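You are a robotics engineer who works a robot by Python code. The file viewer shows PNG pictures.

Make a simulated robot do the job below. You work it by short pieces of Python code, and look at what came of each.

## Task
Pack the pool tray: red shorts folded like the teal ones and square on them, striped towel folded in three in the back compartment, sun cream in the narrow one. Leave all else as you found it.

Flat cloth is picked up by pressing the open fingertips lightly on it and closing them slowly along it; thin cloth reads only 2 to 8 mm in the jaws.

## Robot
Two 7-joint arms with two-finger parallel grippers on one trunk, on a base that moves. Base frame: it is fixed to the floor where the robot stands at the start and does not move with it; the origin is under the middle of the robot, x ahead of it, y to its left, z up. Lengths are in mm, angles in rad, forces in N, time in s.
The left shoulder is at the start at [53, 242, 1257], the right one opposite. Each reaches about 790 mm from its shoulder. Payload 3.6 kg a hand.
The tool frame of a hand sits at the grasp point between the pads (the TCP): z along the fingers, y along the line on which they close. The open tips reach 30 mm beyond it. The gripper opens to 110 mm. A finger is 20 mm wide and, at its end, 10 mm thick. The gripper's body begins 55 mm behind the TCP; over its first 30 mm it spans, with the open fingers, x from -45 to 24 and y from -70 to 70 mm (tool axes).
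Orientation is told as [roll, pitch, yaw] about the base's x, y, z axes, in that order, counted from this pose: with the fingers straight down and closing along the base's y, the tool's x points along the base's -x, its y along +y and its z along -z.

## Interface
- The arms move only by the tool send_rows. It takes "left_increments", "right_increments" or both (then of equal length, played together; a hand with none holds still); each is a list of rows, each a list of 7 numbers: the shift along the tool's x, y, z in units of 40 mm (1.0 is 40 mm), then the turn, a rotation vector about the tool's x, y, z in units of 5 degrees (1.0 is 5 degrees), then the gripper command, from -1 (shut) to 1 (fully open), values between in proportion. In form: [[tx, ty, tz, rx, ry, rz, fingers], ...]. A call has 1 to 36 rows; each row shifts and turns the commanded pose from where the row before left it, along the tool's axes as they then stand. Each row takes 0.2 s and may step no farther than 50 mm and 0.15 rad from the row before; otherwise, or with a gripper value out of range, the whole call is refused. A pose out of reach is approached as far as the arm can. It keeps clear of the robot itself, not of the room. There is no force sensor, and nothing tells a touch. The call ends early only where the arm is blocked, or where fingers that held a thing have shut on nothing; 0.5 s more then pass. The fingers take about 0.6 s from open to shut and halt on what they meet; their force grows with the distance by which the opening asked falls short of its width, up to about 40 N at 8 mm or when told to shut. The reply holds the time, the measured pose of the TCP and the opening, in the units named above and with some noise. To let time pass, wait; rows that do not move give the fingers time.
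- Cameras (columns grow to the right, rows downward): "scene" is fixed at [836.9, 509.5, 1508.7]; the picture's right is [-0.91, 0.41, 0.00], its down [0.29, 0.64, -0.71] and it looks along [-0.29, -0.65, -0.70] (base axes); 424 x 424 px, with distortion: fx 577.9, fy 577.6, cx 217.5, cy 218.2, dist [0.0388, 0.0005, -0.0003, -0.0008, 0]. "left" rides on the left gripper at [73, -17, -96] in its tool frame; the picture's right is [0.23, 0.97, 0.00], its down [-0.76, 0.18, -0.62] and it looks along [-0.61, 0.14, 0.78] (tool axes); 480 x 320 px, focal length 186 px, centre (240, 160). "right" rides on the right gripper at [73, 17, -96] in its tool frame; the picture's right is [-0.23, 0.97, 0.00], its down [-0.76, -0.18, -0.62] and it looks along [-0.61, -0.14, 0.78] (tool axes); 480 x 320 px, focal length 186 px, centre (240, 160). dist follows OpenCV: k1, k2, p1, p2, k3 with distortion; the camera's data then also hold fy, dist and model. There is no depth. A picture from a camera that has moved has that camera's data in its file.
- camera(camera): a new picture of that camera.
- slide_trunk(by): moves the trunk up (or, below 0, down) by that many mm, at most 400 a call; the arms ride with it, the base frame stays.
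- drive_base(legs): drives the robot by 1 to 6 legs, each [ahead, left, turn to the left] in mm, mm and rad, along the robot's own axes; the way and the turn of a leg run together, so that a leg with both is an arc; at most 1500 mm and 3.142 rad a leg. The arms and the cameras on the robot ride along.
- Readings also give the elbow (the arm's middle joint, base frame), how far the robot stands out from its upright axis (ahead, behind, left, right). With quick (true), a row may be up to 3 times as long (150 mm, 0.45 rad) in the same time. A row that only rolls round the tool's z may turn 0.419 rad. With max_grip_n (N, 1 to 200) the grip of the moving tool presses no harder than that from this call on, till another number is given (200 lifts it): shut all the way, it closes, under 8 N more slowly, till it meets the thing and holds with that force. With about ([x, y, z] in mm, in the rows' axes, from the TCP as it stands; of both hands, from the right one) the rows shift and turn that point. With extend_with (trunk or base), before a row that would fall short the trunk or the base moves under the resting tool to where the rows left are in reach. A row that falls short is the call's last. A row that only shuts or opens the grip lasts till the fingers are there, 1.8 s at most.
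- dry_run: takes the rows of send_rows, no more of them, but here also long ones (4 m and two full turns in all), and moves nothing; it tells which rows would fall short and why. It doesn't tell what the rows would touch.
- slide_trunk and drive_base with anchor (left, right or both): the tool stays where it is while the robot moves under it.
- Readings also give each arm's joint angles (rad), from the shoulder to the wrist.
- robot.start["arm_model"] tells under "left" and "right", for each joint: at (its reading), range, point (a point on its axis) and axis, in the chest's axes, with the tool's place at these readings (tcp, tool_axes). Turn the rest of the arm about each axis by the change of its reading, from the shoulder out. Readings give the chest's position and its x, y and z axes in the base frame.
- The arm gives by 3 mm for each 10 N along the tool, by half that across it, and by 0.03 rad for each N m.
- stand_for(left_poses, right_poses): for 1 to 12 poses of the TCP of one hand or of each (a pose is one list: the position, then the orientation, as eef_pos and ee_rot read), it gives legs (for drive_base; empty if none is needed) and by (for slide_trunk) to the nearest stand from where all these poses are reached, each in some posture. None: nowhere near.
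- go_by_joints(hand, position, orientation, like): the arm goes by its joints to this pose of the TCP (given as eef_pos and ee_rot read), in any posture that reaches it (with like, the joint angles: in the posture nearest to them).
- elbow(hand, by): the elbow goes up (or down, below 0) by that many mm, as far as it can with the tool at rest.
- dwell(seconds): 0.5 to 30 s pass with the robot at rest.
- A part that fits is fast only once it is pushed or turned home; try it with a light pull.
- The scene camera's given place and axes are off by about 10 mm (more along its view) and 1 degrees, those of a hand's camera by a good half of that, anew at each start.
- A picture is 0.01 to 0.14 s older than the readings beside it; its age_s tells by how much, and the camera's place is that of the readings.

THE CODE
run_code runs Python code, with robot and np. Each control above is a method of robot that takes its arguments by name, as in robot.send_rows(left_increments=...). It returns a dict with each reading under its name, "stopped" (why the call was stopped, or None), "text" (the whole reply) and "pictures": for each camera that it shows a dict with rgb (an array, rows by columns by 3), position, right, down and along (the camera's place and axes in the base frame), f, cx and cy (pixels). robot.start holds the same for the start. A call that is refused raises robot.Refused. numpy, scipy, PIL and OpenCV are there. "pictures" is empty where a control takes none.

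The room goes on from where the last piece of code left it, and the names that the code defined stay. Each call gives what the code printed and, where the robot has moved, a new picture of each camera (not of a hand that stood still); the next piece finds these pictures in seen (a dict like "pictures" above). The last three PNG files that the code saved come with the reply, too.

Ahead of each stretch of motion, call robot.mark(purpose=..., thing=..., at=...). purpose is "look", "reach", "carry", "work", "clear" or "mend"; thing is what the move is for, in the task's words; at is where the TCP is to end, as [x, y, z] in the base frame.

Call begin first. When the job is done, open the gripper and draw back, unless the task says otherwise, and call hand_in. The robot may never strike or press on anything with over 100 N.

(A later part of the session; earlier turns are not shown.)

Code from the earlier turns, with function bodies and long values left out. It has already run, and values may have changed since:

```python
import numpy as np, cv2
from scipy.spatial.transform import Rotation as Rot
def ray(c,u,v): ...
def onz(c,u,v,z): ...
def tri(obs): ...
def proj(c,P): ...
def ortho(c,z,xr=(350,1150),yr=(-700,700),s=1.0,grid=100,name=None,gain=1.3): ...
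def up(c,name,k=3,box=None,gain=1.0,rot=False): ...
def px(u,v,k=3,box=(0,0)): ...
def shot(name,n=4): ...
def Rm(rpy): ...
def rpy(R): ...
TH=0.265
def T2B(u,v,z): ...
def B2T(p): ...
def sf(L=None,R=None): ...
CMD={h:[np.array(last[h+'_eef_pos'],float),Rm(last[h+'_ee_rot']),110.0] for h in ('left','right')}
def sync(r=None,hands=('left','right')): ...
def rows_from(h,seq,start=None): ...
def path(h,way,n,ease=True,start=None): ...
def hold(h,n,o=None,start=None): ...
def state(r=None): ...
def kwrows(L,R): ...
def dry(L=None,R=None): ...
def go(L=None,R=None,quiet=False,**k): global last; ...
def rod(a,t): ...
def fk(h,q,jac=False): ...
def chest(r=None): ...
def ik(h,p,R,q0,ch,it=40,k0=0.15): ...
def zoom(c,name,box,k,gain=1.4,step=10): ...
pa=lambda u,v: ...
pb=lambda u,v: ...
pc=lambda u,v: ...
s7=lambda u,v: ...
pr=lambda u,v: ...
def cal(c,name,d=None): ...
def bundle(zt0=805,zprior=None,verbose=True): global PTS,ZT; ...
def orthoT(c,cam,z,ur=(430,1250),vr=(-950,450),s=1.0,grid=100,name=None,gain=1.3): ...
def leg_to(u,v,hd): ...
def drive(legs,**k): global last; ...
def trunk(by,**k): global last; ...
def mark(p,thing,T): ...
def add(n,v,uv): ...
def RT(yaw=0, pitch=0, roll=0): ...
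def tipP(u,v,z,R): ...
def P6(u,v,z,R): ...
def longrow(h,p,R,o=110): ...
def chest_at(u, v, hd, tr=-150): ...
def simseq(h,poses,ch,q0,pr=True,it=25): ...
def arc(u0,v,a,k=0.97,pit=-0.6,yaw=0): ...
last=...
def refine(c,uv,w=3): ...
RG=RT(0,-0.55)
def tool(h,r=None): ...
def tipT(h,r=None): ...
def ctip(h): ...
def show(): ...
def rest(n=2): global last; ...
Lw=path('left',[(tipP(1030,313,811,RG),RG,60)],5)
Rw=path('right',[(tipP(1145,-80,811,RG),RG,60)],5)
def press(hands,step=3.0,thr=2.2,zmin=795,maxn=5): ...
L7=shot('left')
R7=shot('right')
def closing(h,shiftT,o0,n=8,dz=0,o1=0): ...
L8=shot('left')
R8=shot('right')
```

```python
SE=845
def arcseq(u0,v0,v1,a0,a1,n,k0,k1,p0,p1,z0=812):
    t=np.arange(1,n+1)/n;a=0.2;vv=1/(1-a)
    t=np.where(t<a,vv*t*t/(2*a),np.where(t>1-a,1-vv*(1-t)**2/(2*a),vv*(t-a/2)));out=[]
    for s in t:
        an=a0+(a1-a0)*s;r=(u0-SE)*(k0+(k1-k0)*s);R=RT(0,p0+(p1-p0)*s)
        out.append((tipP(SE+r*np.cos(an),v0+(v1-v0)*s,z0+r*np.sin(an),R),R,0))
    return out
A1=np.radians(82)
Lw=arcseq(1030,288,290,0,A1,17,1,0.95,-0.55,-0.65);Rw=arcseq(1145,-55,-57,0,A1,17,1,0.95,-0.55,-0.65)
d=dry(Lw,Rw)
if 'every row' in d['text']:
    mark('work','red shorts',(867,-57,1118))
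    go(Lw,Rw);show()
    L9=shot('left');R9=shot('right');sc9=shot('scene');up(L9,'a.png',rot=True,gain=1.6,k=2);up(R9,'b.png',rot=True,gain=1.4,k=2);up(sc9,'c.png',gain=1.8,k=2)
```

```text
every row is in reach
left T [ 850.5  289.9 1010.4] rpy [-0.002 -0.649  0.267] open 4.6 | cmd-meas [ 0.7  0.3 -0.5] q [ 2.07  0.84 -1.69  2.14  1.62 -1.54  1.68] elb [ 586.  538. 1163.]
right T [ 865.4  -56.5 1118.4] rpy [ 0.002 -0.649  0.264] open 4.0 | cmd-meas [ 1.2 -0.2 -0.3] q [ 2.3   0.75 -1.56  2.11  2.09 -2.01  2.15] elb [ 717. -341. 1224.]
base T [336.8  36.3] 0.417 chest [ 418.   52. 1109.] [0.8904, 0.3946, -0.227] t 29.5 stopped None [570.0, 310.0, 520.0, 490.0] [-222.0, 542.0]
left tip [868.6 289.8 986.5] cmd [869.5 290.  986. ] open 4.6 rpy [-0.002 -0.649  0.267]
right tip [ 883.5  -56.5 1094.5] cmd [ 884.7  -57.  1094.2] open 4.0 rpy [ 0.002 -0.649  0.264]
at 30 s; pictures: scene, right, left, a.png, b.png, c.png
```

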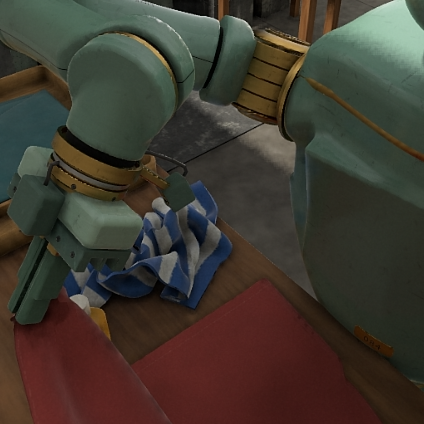

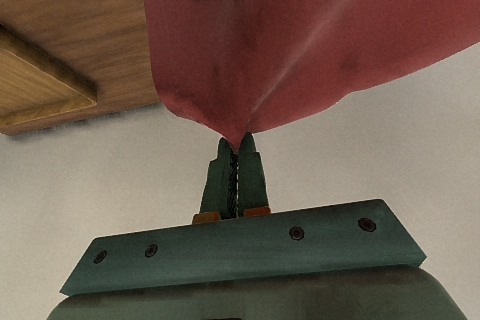

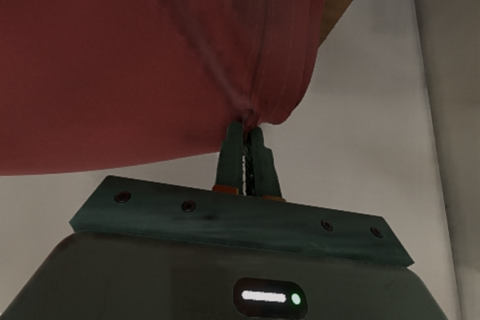

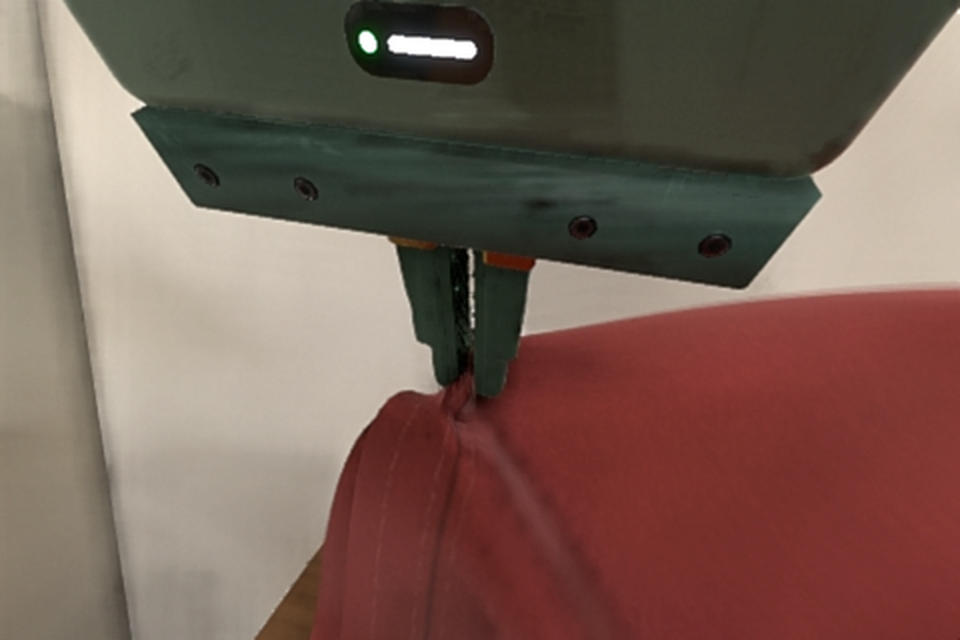

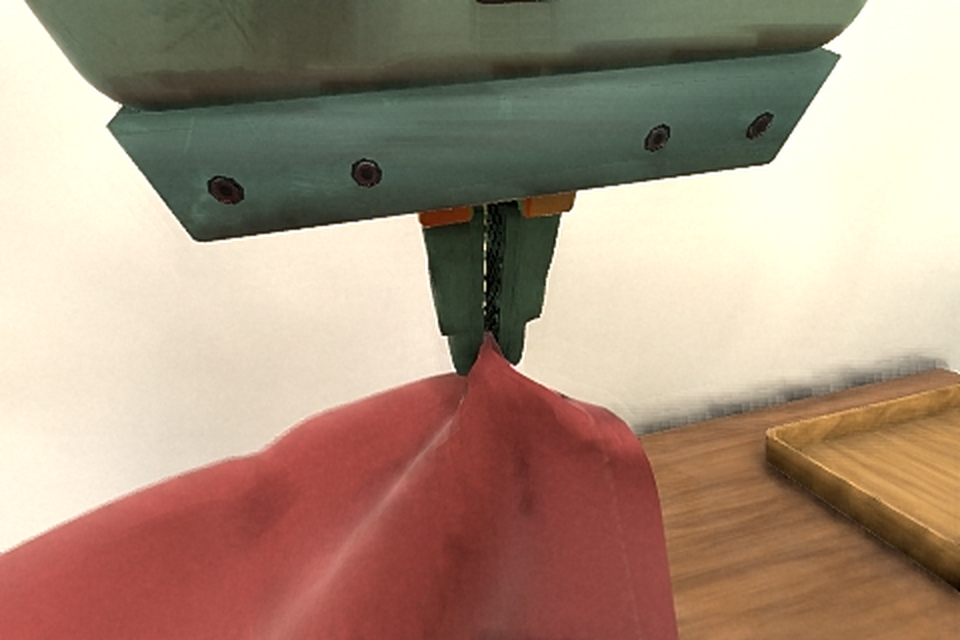

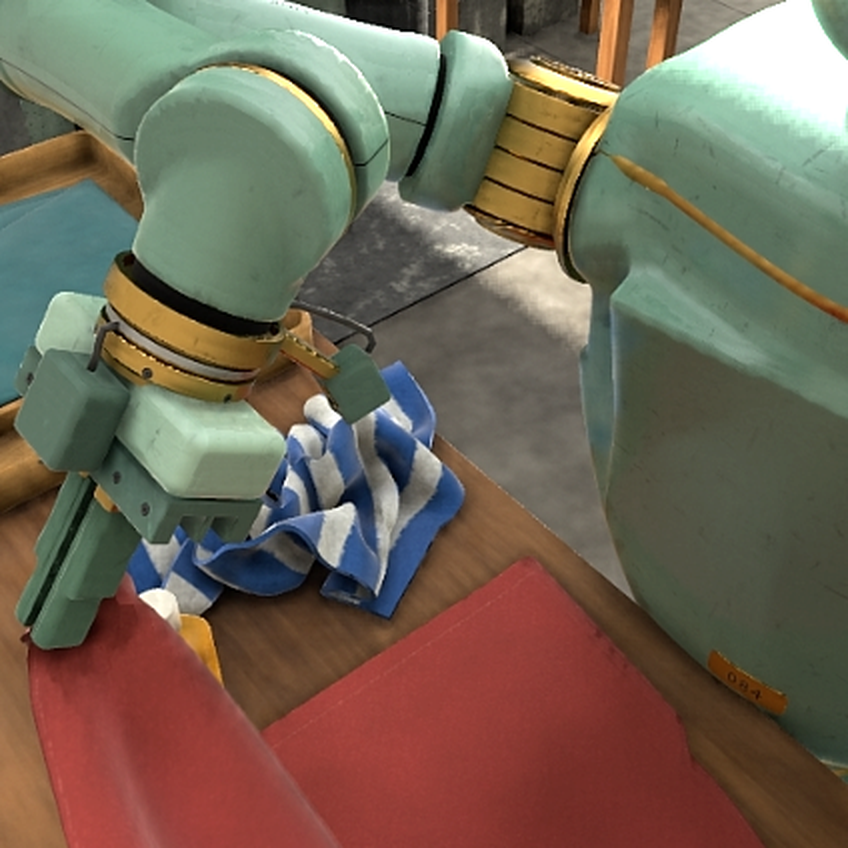

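```python
mark('work','red shorts',(865,-57,1118))
drive([leg_to(110,75,TH+0.03)],anchor='both');show()
for h in CMD:CMD[h][2]=0
sc10=shot('scene');up(sc10,'c.png',gain=1.8,k=2)
```

```text
left T [ 850.5  288.2 1010.3] rpy [ 0.    -0.646  0.262] open 4.6 | cmd-meas [0. 0. 0.] q [ 1.93  0.46 -1.61  1.15  1.62 -1.34  1.12] elb [ 490.  443. 1141.]
right T [ 866.2  -57.5 1117.8] rpy [-0.002 -0.646  0.262] open 4.0 | cmd-meas [0. 0. 0.] q [ 2.02  0.26 -1.36  0.88  1.68 -1.66  1.15] elb [ 519. -204. 1176.]
base T [109.6  78.1] 0.297 chest [ 192.   80. 1107.] [0.9316, 0.2825, -0.2289] t 35.4 stopped None [780.0, 300.0, 420.0, 370.0] [-221.0, 542.0]
left tip [868.5 288.2 986.3] cmd [868.5 288.2 986.3] open 4.6 rpy [ 0.    -0.646  0.262]
right tip [ 884.2  -57.6 1093.8] cmd [ 884.2  -57.6 1093.8] open 4.0 rpy [-0.002 -0.646  0.262]
at 36 s; pictures: scene, c.png
```

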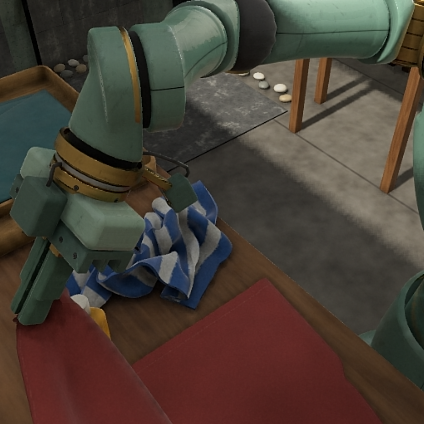

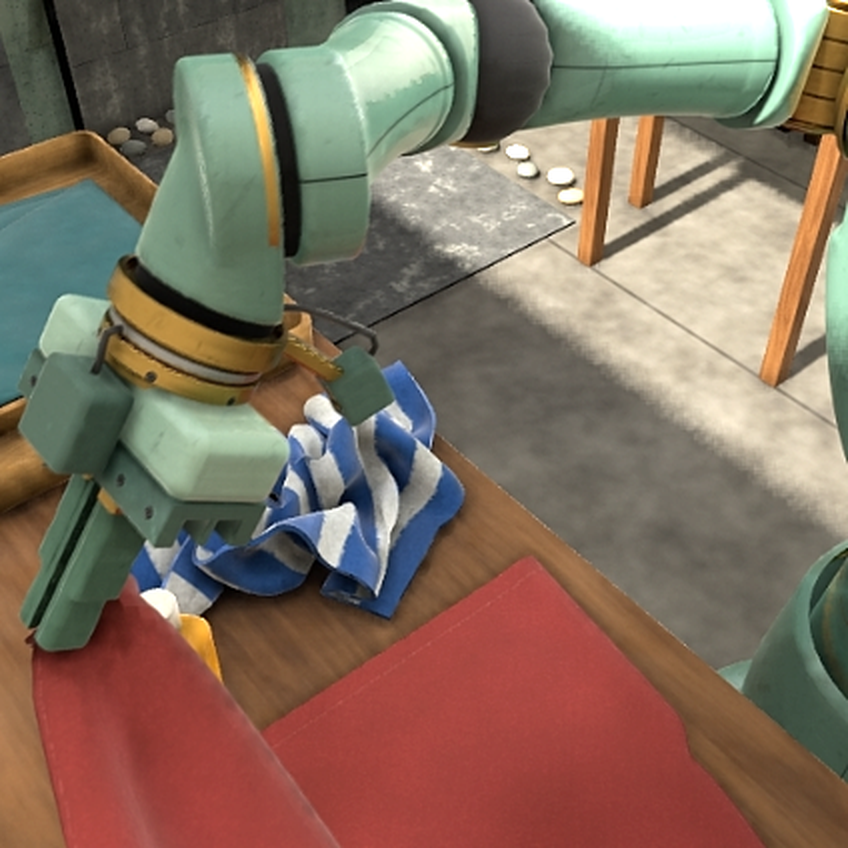

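```python
def arc2(h,r,v1,a1,n,p1,zc=812,uc=853):
    t0=ctip(h);a0=np.arctan2(t0[2]-zc,t0[0]-uc);r0=np.hypot(t0[2]-zc,t0[0]-uc);p0=rpy(Rot.from_euler('z',-TH).as_matrix()@CMD[h][1])[1]
    t=np.arange(1,n+1)/n;a=0.2;vv=1/(1-a)
    t=np.where(t<a,vv*t*t/(2*a),np.where(t>1-a,1-vv*(1-t)**2/(2*a),vv*(t-a/2)));out=[]
    for s in t:
        an=a0+(a1-a0)*s;rr=r0+(r-r0)*s;R=RT(0,p0+(p1-p0)*s)
        out.append((tipP(uc+rr*np.cos(an),t0[1]+(v1-t0[1])*s,zc+rr*np.sin(an),R),R,0))
    return out
Lw=arc2('left',174,289,np.radians(164),18,-0.72);Rw=arc2('right',286,-55,np.radians(169),18,-0.72)
d=dry(Lw,Rw)
if 'every row' in d['text']:
    mark('work','red shorts',(552,-55,889))
    go(Lw,Rw);show()
    L9=shot('left');R9=shot('right');sc9=shot('scene');up(L9,'a.png',rot=True,gain=1.6,k=2);up(R9,'b.png',rot=True,gain=1.4,k=2);up(sc9,'c.png',gain=1.8,k=3)
```

```text
every row is in reach
left T [665.  288.8 882.4] rpy [-0.003 -0.715  0.271] open 4.6 | cmd-meas [0.9 0.4 0.1] q [ 1.74  0.86 -1.78  2.11  1.1  -1.44  1.87] elb [ 422.  546. 1086.]
right T [550.9 -54.4 890. ] rpy [ 0.    -0.721  0.267] open 4.0 | cmd-meas [ 1.7 -0.2 -0.9] q [ 1.74  0.71 -1.84  2.51  1.28 -2.01  2.54] elb [ 476. -335. 1082.]
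base T [109.6  78.1] 0.297 chest [ 191.   81. 1108.] [0.9319, 0.2827, -0.2273] t 40.9 stopped None [590.0, 300.0, 530.0, 490.0] [-221.0, 542.0]
left tip [684.6 288.9 859.7] cmd [685.7 289.  860. ] open 4.6 rpy [-0.003 -0.715  0.271]
right tip [570.7 -54.3 867.5] cmd [572.3 -55.  866.6] open 4.0 rpy [ 0.    -0.721  0.267]
at 41 s; pictures: scene, right, left, a.png, b.png, c.png
```

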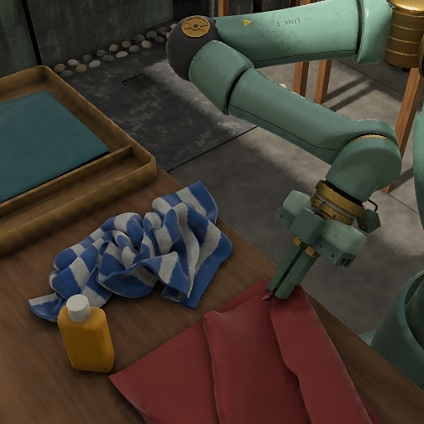

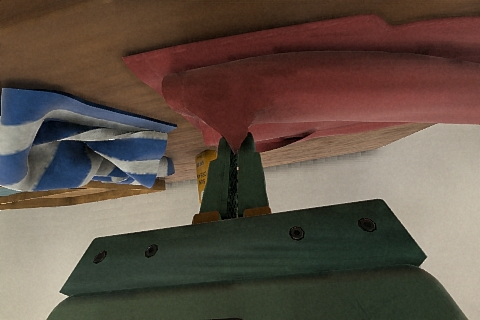

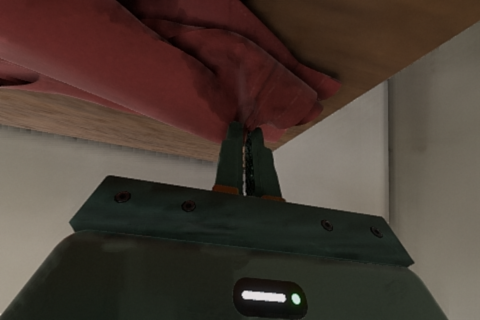

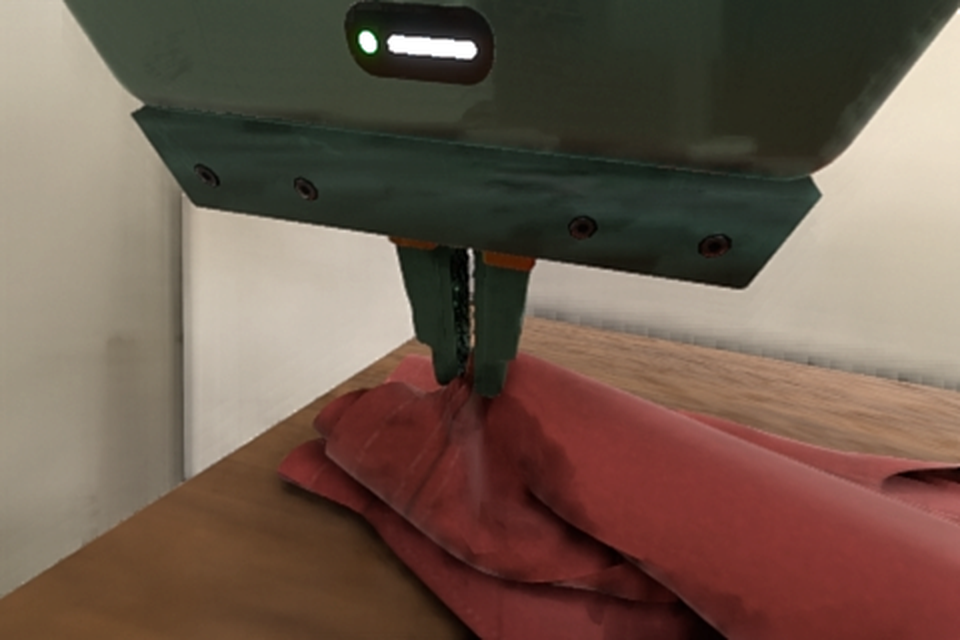

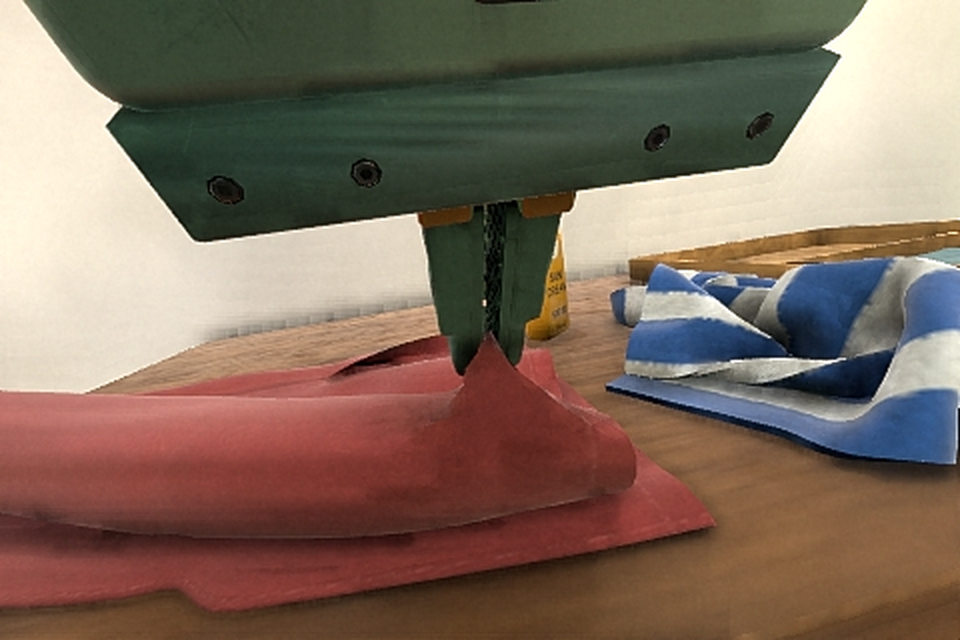

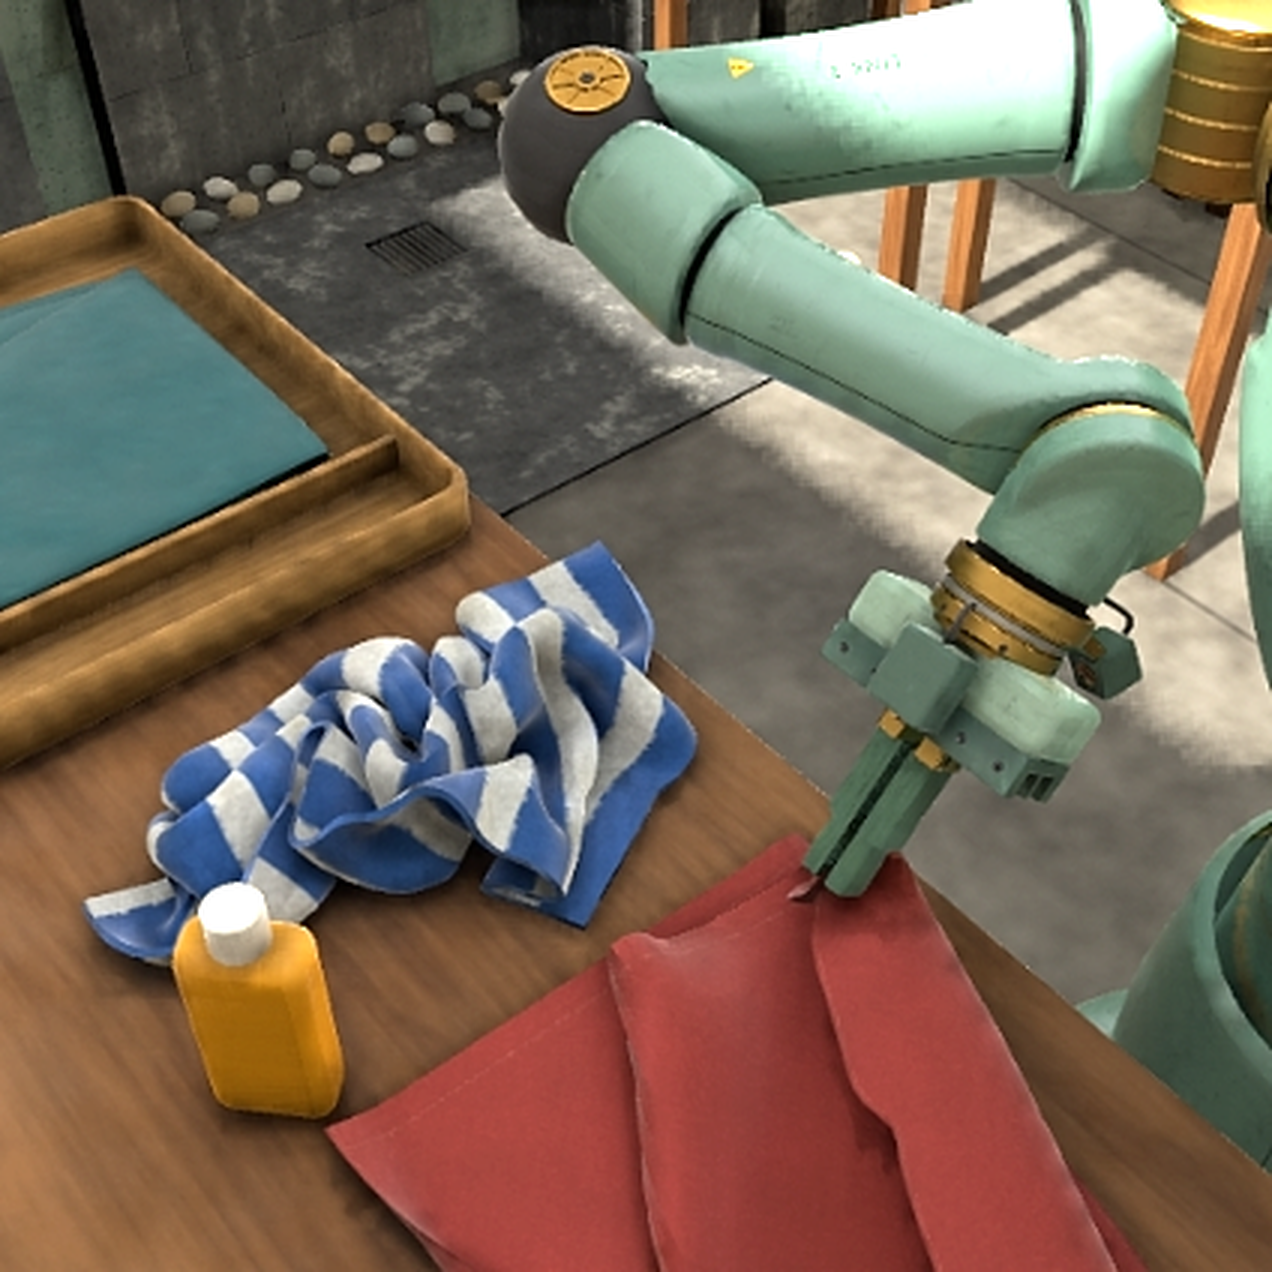

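```python
L9=shot('left',8);R9=shot('right',8);sc9=shot('scene',8)
up(L9,'a.png',rot=True,gain=2.2,k=4,box=(0,0,370,190));up(R9,'b.png',rot=True,gain=1.8,k=4,box=(110,0,480,190));up(sc9,'c.png',gain=2.2,k=5,box=(90,240,400,424))
cs=cal(sc9,'scene')
for uv in [(615,945),(660,1270),(326,1128),(435,1270),(893,1125),(815,920),(900,860),(1120,1270),(795,835)]:
    print(uv,[B2T(onz(cs,*px(*uv),z)).round()[:2].tolist() for z in (810,830,850,870)])
```

```text
(615, 945) [[643.0, -124.0], [651.0, -112.0], [660.0, -101.0], [668.0, -89.0]]
(660, 1270) [[730.0, 15.0], [736.0, 23.0], [742.0, 30.0], [748.0, 38.0]]
(326, 1128) [[802.0, -129.0], [805.0, -118.0], [809.0, -106.0], [813.0, -95.0]]
(435, 1270) [[802.0, -44.0], [805.0, -35.0], [809.0, -26.0], [813.0, -17.0]]
(893, 1125) [[608.0, 30.0], [618.0, 37.0], [627.0, 44.0], [637.0, 51.0]]
(815, 920) [[558.0, -73.0], [569.0, -63.0], [580.0, -53.0], [591.0, -43.0]]
(900, 860) [[500.0, -72.0], [513.0, -62.0], [525.0, -52.0], [538.0, -43.0]]
(1120, 1270) [[584.0, 137.0], [594.0, 140.0], [604.0, 144.0], [614.0, 148.0]]
(795, 835) [[530.0, -118.0], [541.0, -107.0], [553.0, -95.0], [565.0, -84.0]]
at 41 s; pictures: a.png, b.png, c.png
```

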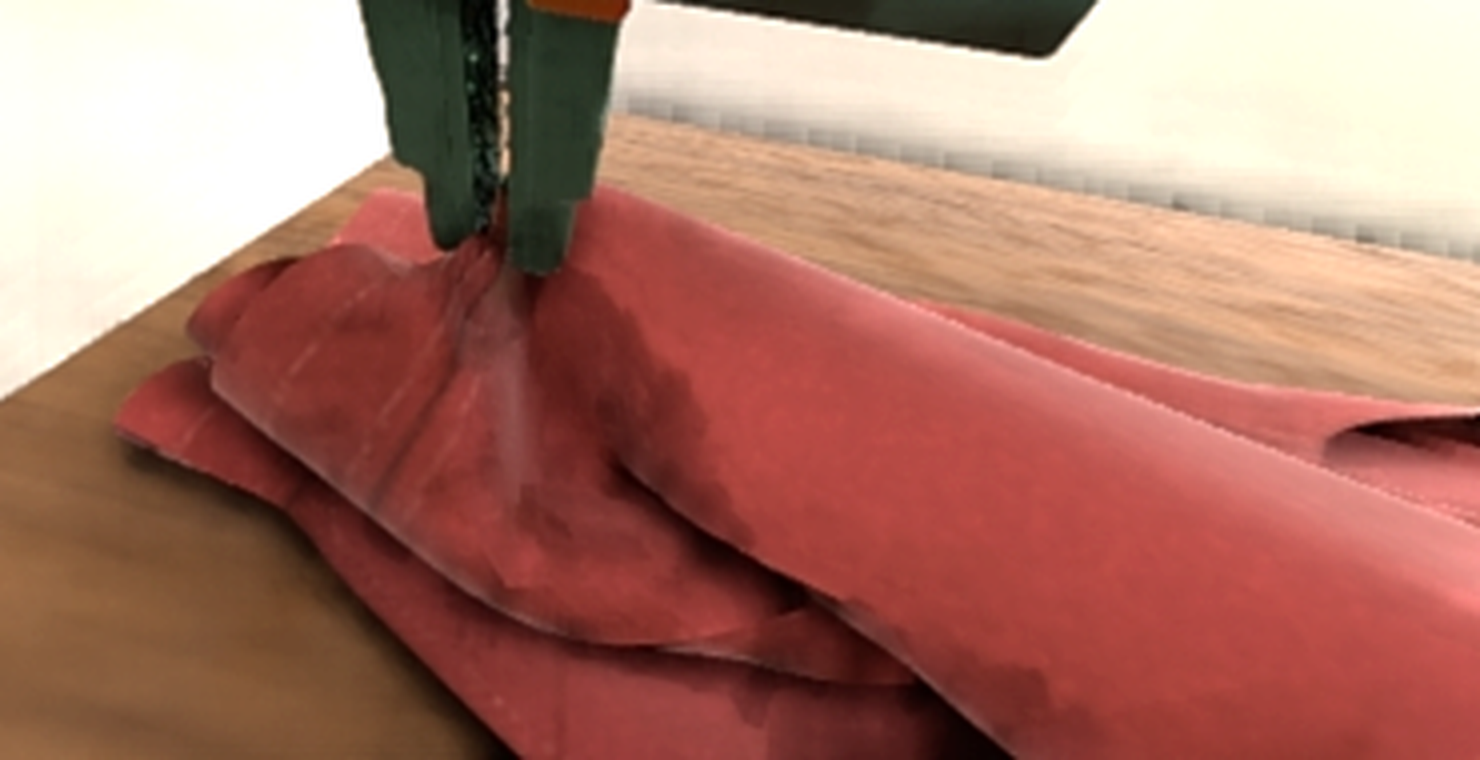

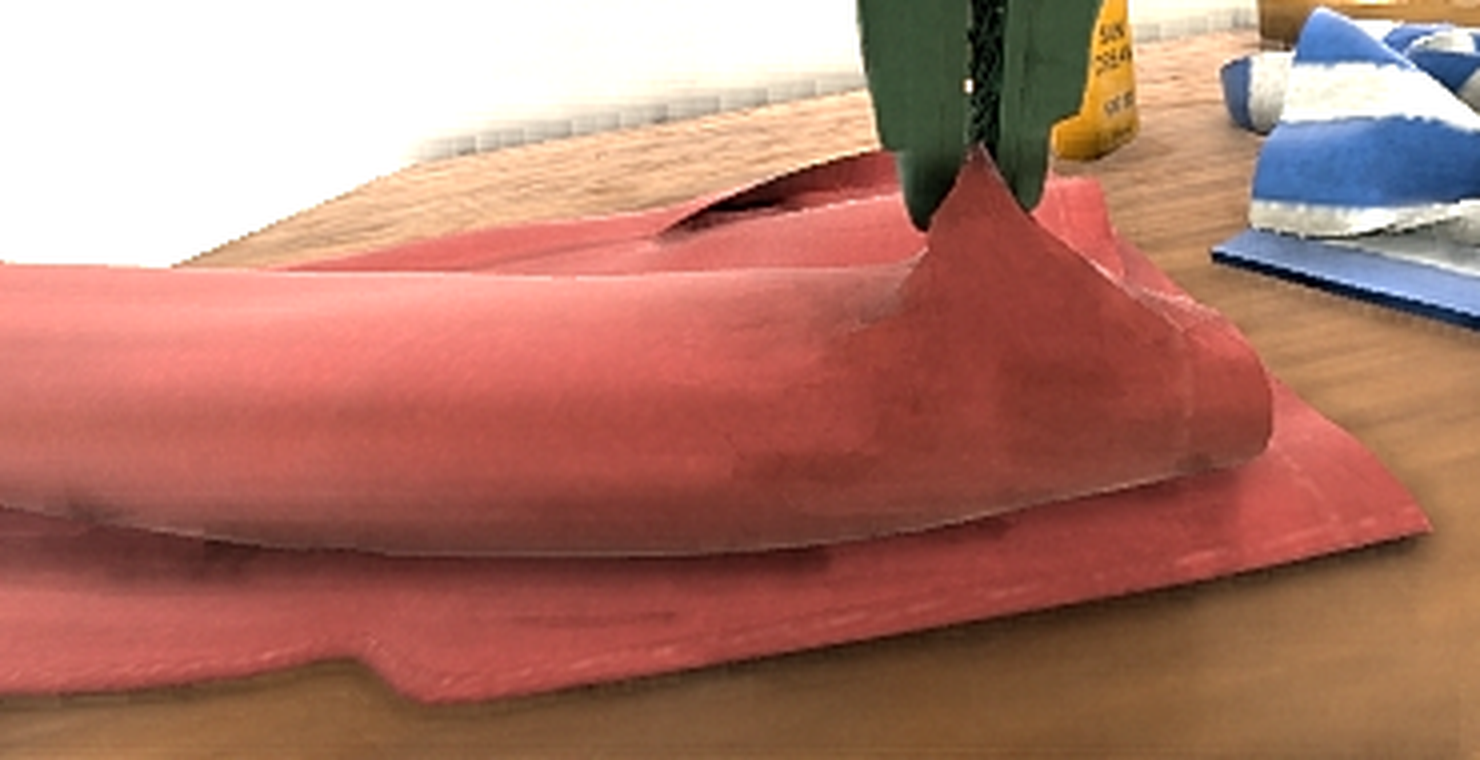

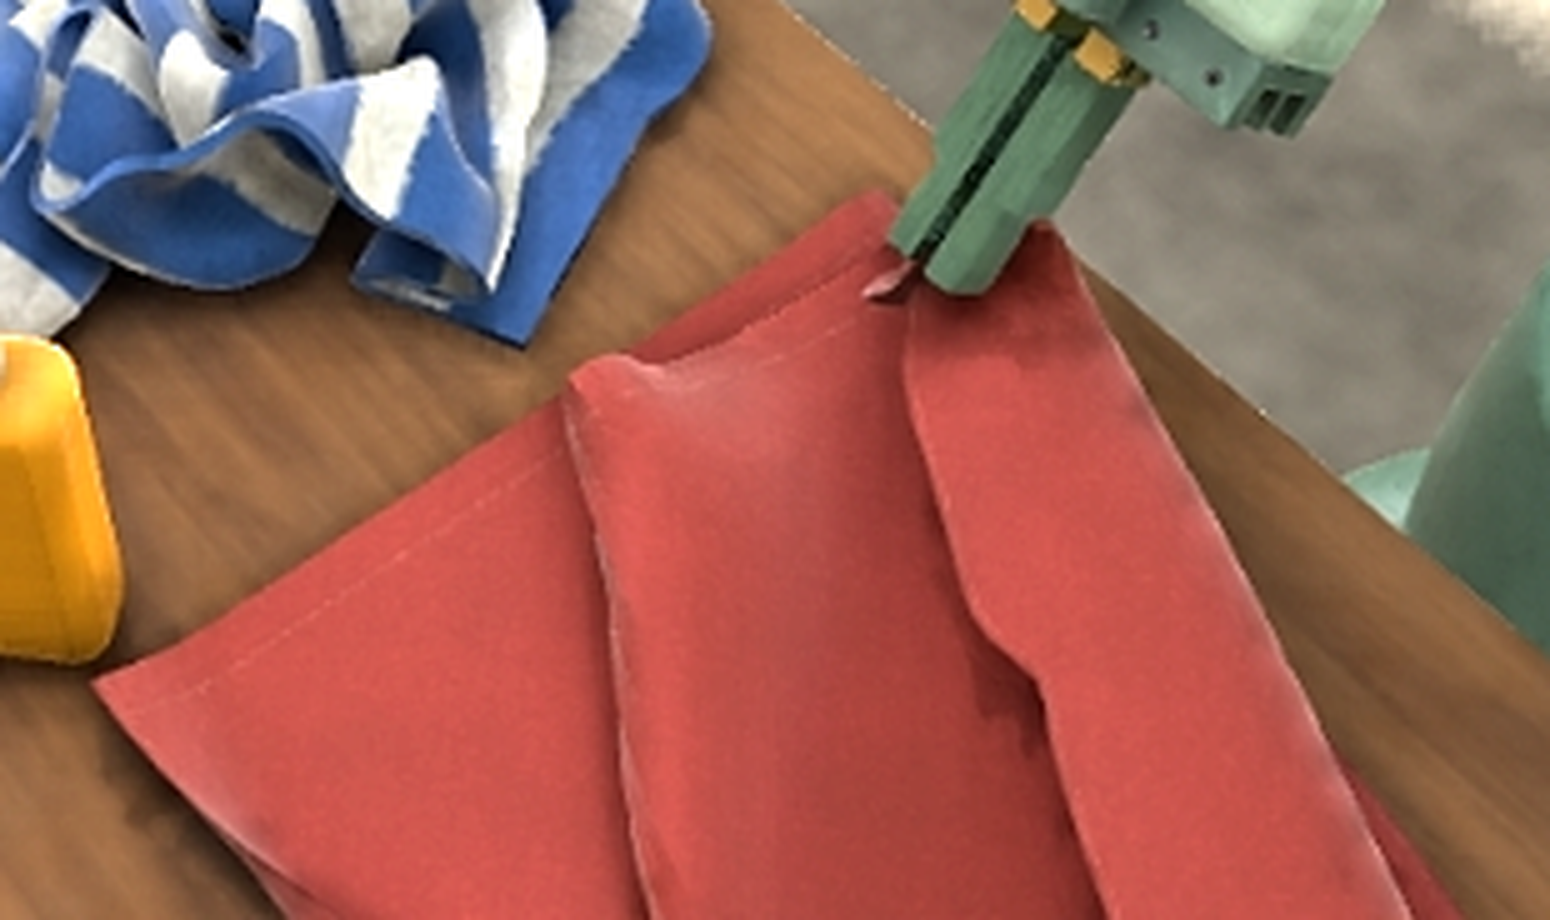

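```python
def tw(pts,v,o=0,yaw=0): return [(tipP(u,v,z,RT(yaw,p)),RT(yaw,p),o) for u,z,p in pts]
Rw=path('right',tw([(630,960,-0.78),(730,1050,-0.85),(855,1095,-0.9)],-56),16)
Lw=path('left',tw([(725,915,-0.78),(785,965,-0.85),(855,988,-0.9)],289),16)
d=dry(Lw,Rw)
if 'every row' in d['text']:
    mark('mend','red shorts',(832,-56,1114))
    go(Lw,Rw);show()
    L9=shot('left');R9=shot('right');sc9=shot('scene');up(L9,'a.png',rot=True,gain=1.6,k=2);up(R9,'b.png',rot=True,gain=1.4,k=2);up(sc9,'c.png',gain=1.8,k=3)
```

```text
every row is in reach
left T [ 831.   289.3 1006.4] rpy [ 0.    -0.899  0.265] open 4.6 | cmd-meas [ 0.6 -0.1  0.2] q [ 1.89  0.61 -1.65  1.49  1.21 -1.19  1.41] elb [ 469.  486. 1128.]
right T [ 830.8  -55.5 1113.7] rpy [-0.003 -0.899  0.267] open 4.0 | cmd-meas [ 0.8 -0.3 -0.1] q [ 1.97  0.49 -1.42  1.42  1.4  -1.56  1.46] elb [ 504. -273. 1158.]
base T [109.6  78.1] 0.297 chest [ 192.   81. 1108.] [0.9318, 0.2826, -0.2276] t 44.8 stopped None [760.0, 300.0, 470.0, 430.0] [-221.0, 542.0]
left tip [854.4 289.3 987.7] cmd [855. 289. 988.] open 4.6 rpy [ 0.    -0.899  0.265]
right tip [ 854.2  -55.6 1095. ] cmd [ 855.  -56. 1095.] open 4.0 rpy [-0.003 -0.899  0.267]
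at 45 s; pictures: scene, right, left, a.png, b.png, c.png
```

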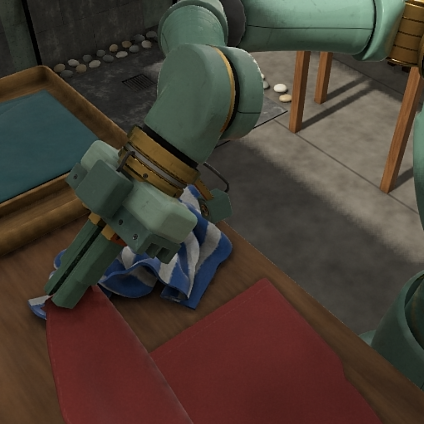

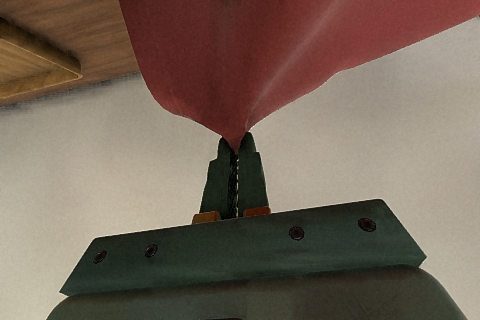

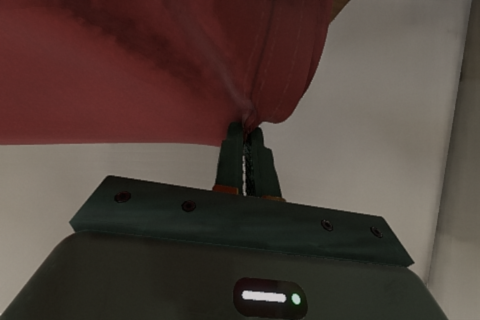

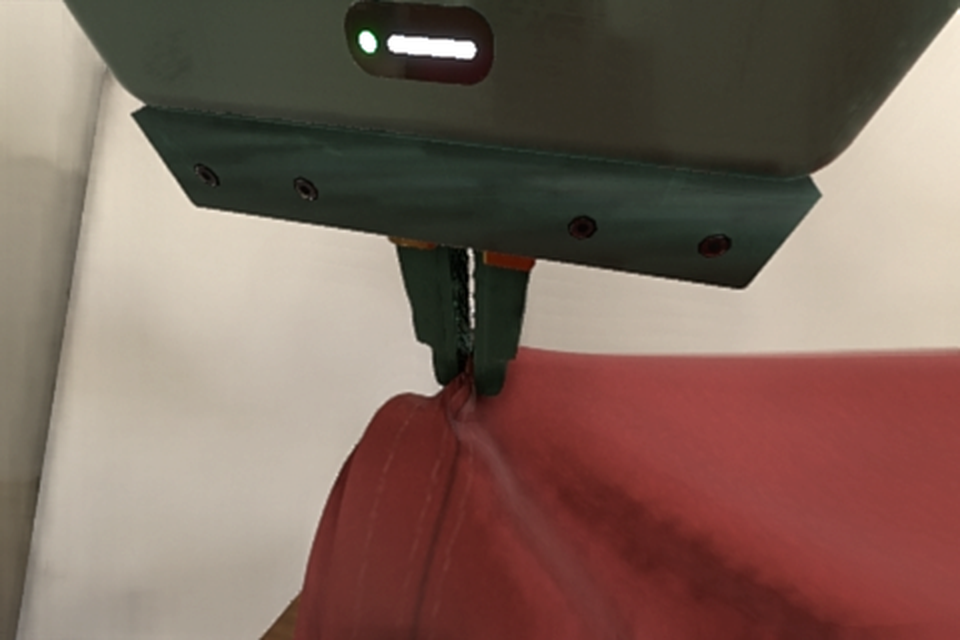

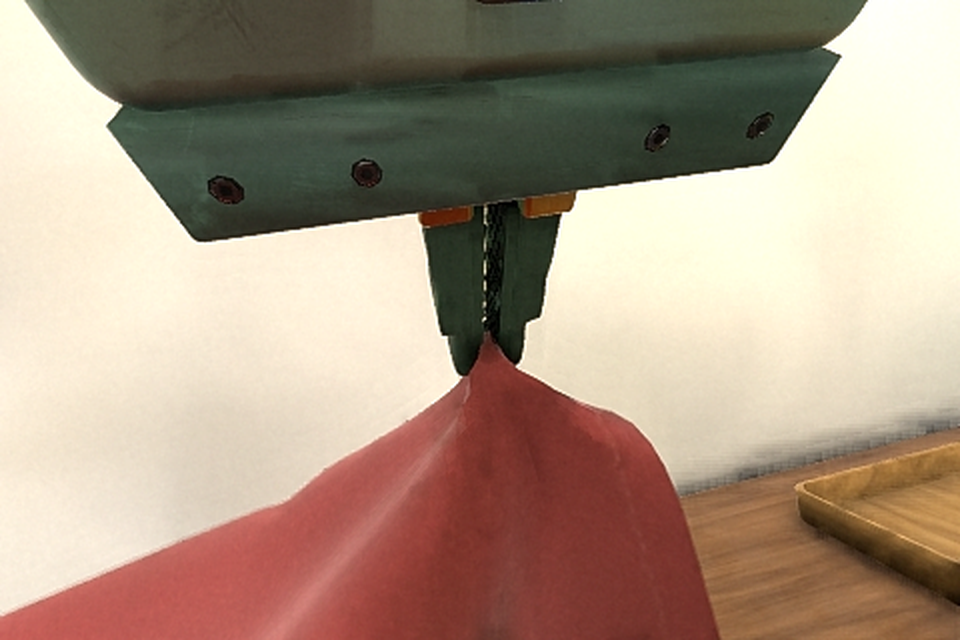

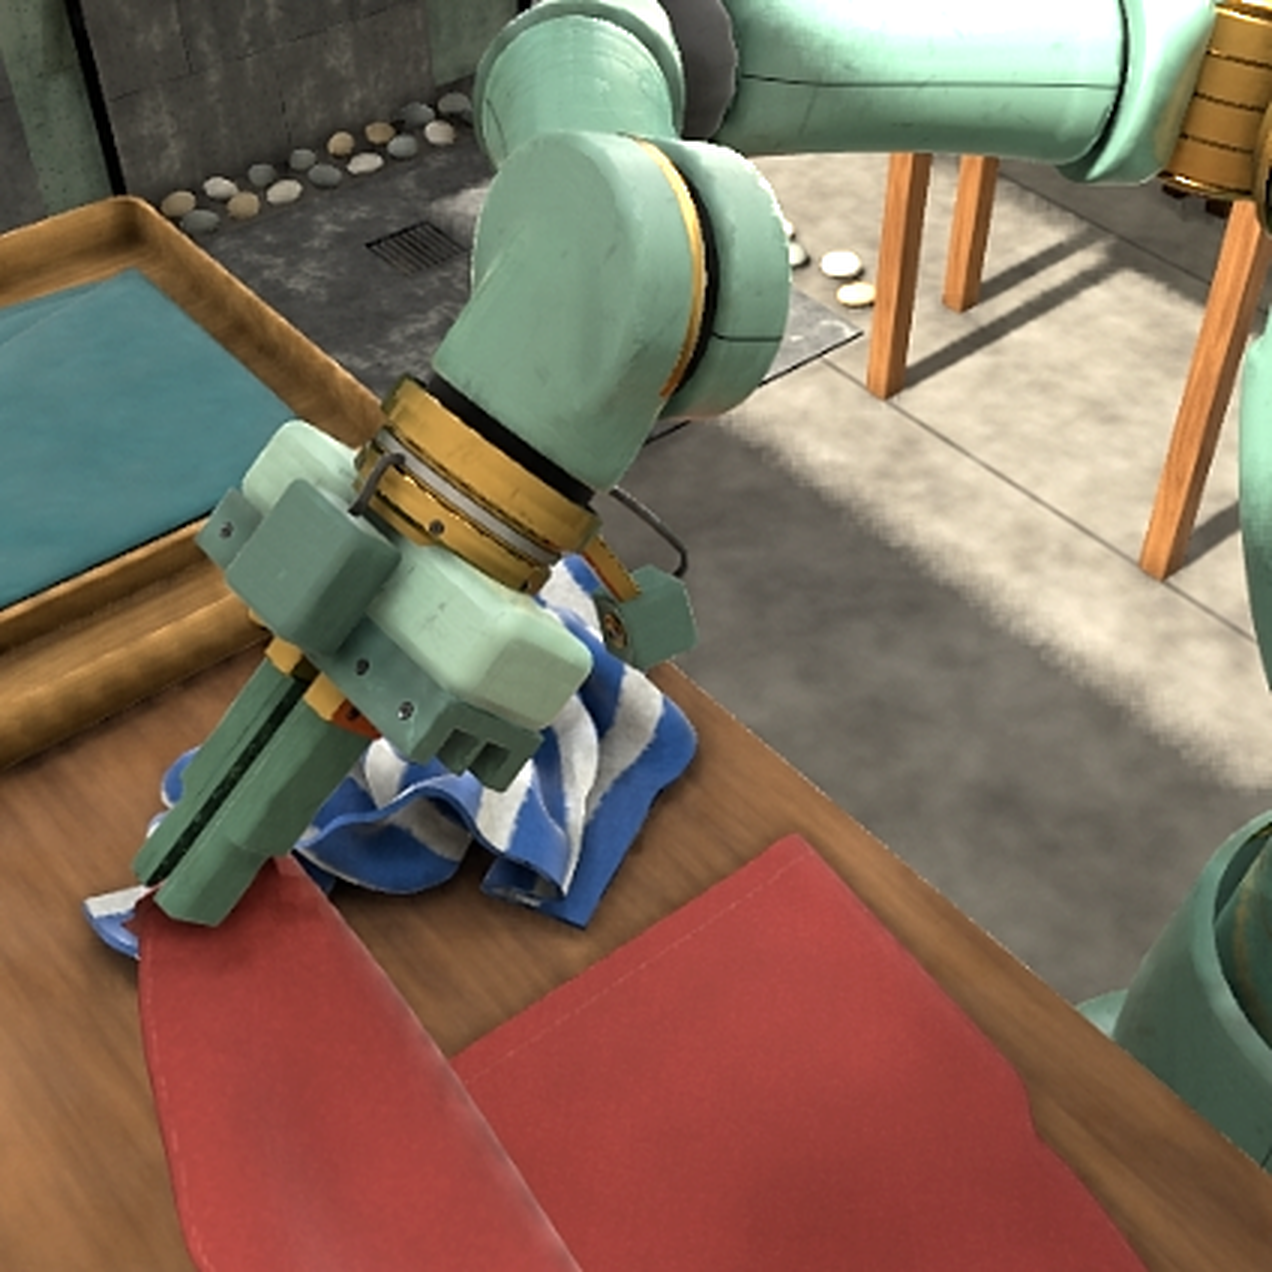

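```python
Rw=path('right',tw([(858,1062,-0.92),(830,1037,-0.95),(770,1005,-1.0)],-57),12)
Lw=path('left',tw([(864,958,-0.92),(848,942,-0.95),(815,922,-1.0)],289),12)
d=dry(Lw,Rw)
if 'every row' in d['text']:
    mark('work','red shorts',(745,-57,1021))
    go(Lw,Rw);show()
    L9=shot('left');R9=shot('right');sc9=shot('scene');up(L9,'a.png',rot=True,gain=1.6,k=2);up(R9,'b.png',rot=True,gain=1.4,k=2);up(sc9,'c.png',gain=1.8,k=3)
```

```text
every row is in reach
left T [788.5 289.4 938.2] rpy [-0.007 -0.998  0.276] open 4.6 | cmd-meas [ 1.3 -0.   0. ] q [ 1.74  0.72 -1.68  1.74  0.84 -1.2   1.7 ] elb [ 450.  514. 1084.]
right T [ 743.5  -56.4 1021.2] rpy [-0.001 -0.993  0.267] open 4.0 | cmd-meas [ 1.4 -0.3  0. ] q [ 1.82  0.68 -1.52  1.97  1.14 -1.66  1.89] elb [ 482. -327. 1110.]
base T [109.7  78.1] 0.297 chest [ 192.   81. 1108.] [0.9317, 0.2826, -0.2282] t 49.6 stopped None [720.0, 300.0, 490.0, 480.0] [-221.0, 542.0]
left tip [813.7 289.4 921.9] cmd [815. 289. 922.] open 4.6 rpy [-0.007 -0.998  0.276]
right tip [ 768.6  -56.4 1004.8] cmd [ 770.  -57. 1005.] open 4.0 rpy [-0.001 -0.993  0.267]
at 50 s; pictures: scene, right, left, a.png, b.png, c.png
```

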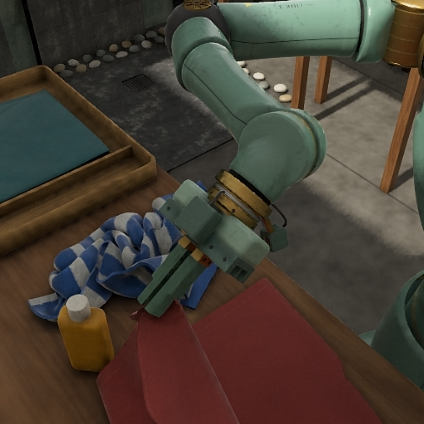

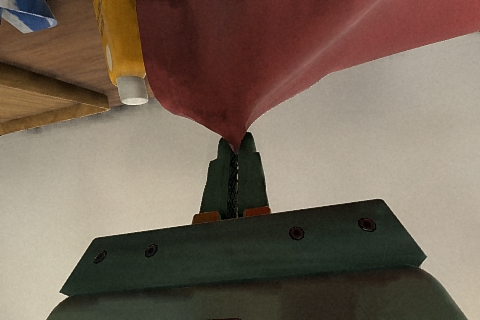

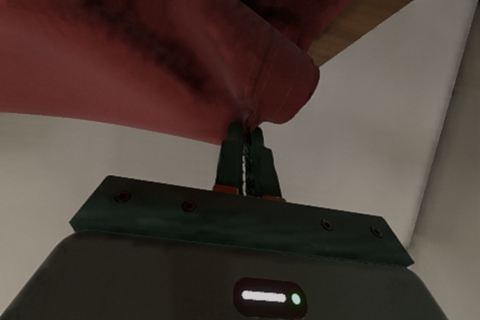

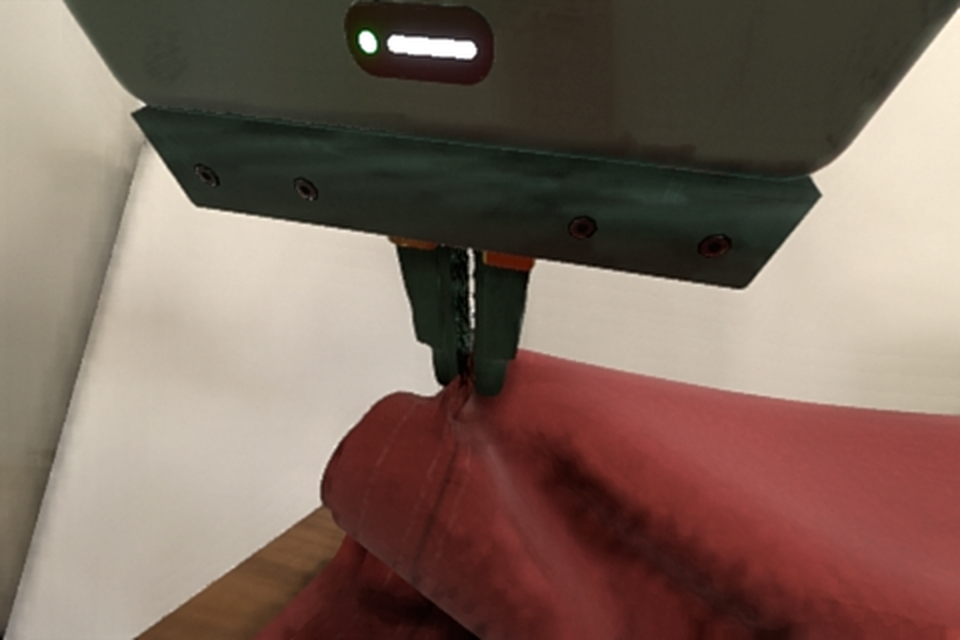

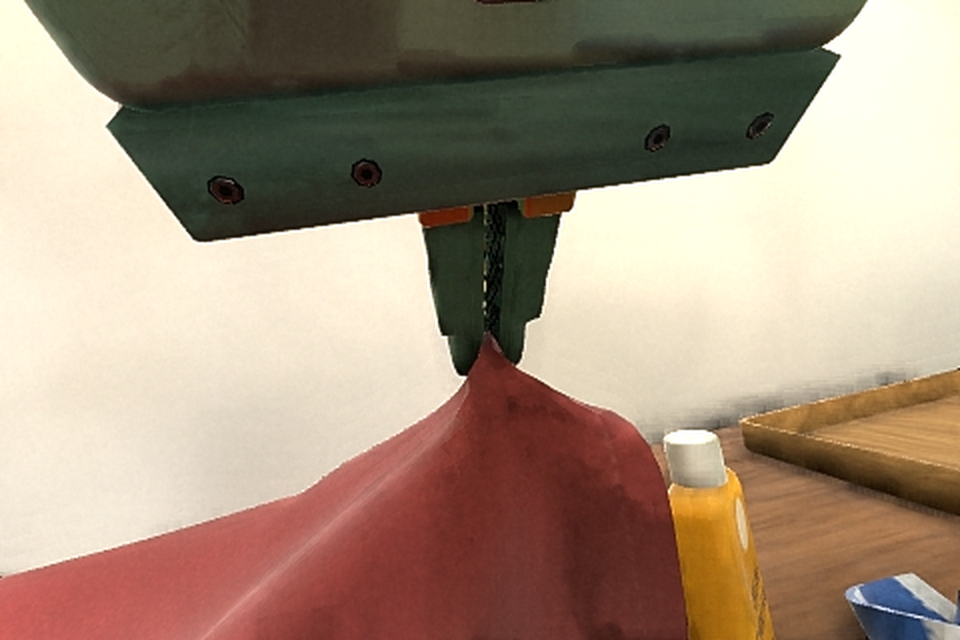

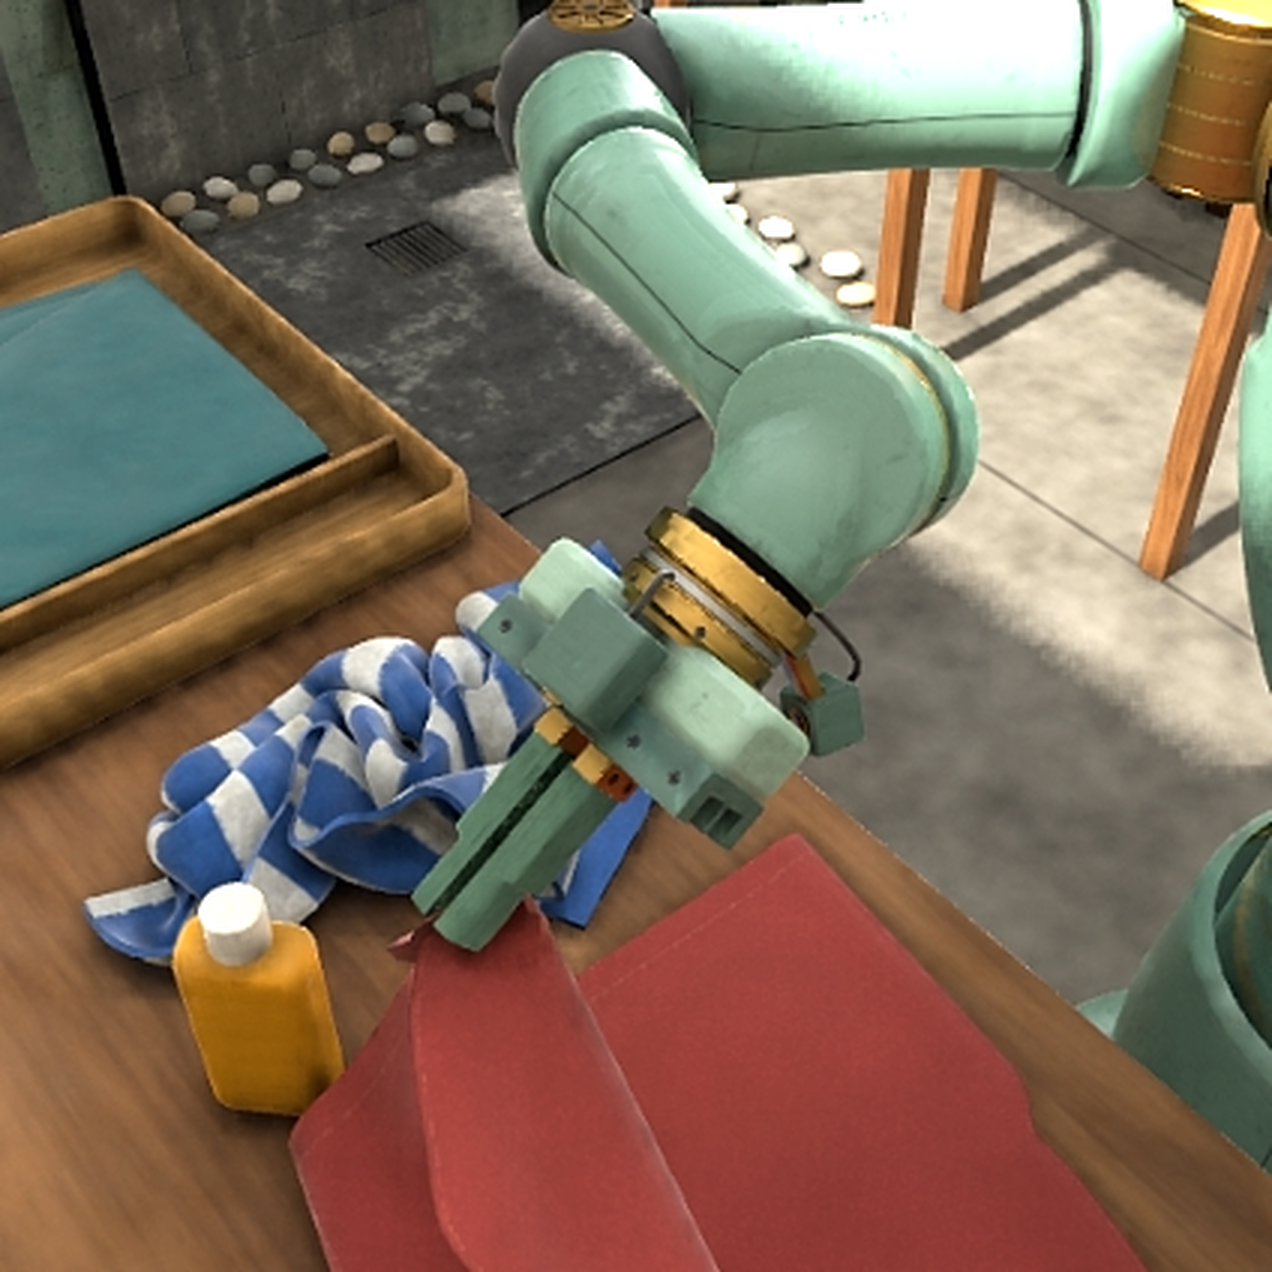

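```python
sc9=shot('scene',10);up(sc9,'c.png',gain=2.6,k=9,box=(70,300,220,424))
cs=cal(sc9,'scene')
for uv in [(290,1140),(330,1270),(345,1070),(410,975)]:
    print(uv,[B2T(onz(cs,*px(*uv),z)).round()[:2].tolist() for z in (810,830,850,900,950)])
```

```text
(290, 1140) [[817.0, -135.0], [820.0, -123.0], [824.0, -111.0], [833.0, -82.0], [841.0, -52.0]]
(330, 1270) [[835.0, -72.0], [838.0, -62.0], [841.0, -52.0], [848.0, -27.0], [856.0, -2.0]]
(345, 1070) [[779.0, -149.0], [784.0, -137.0], [789.0, -125.0], [800.0, -94.0], [812.0, -63.0]]
(410, 975) [[728.0, -173.0], [734.0, -160.0], [740.0, -147.0], [755.0, -115.0], [771.0, -83.0]]
at 50 s; pictures: c.png
```

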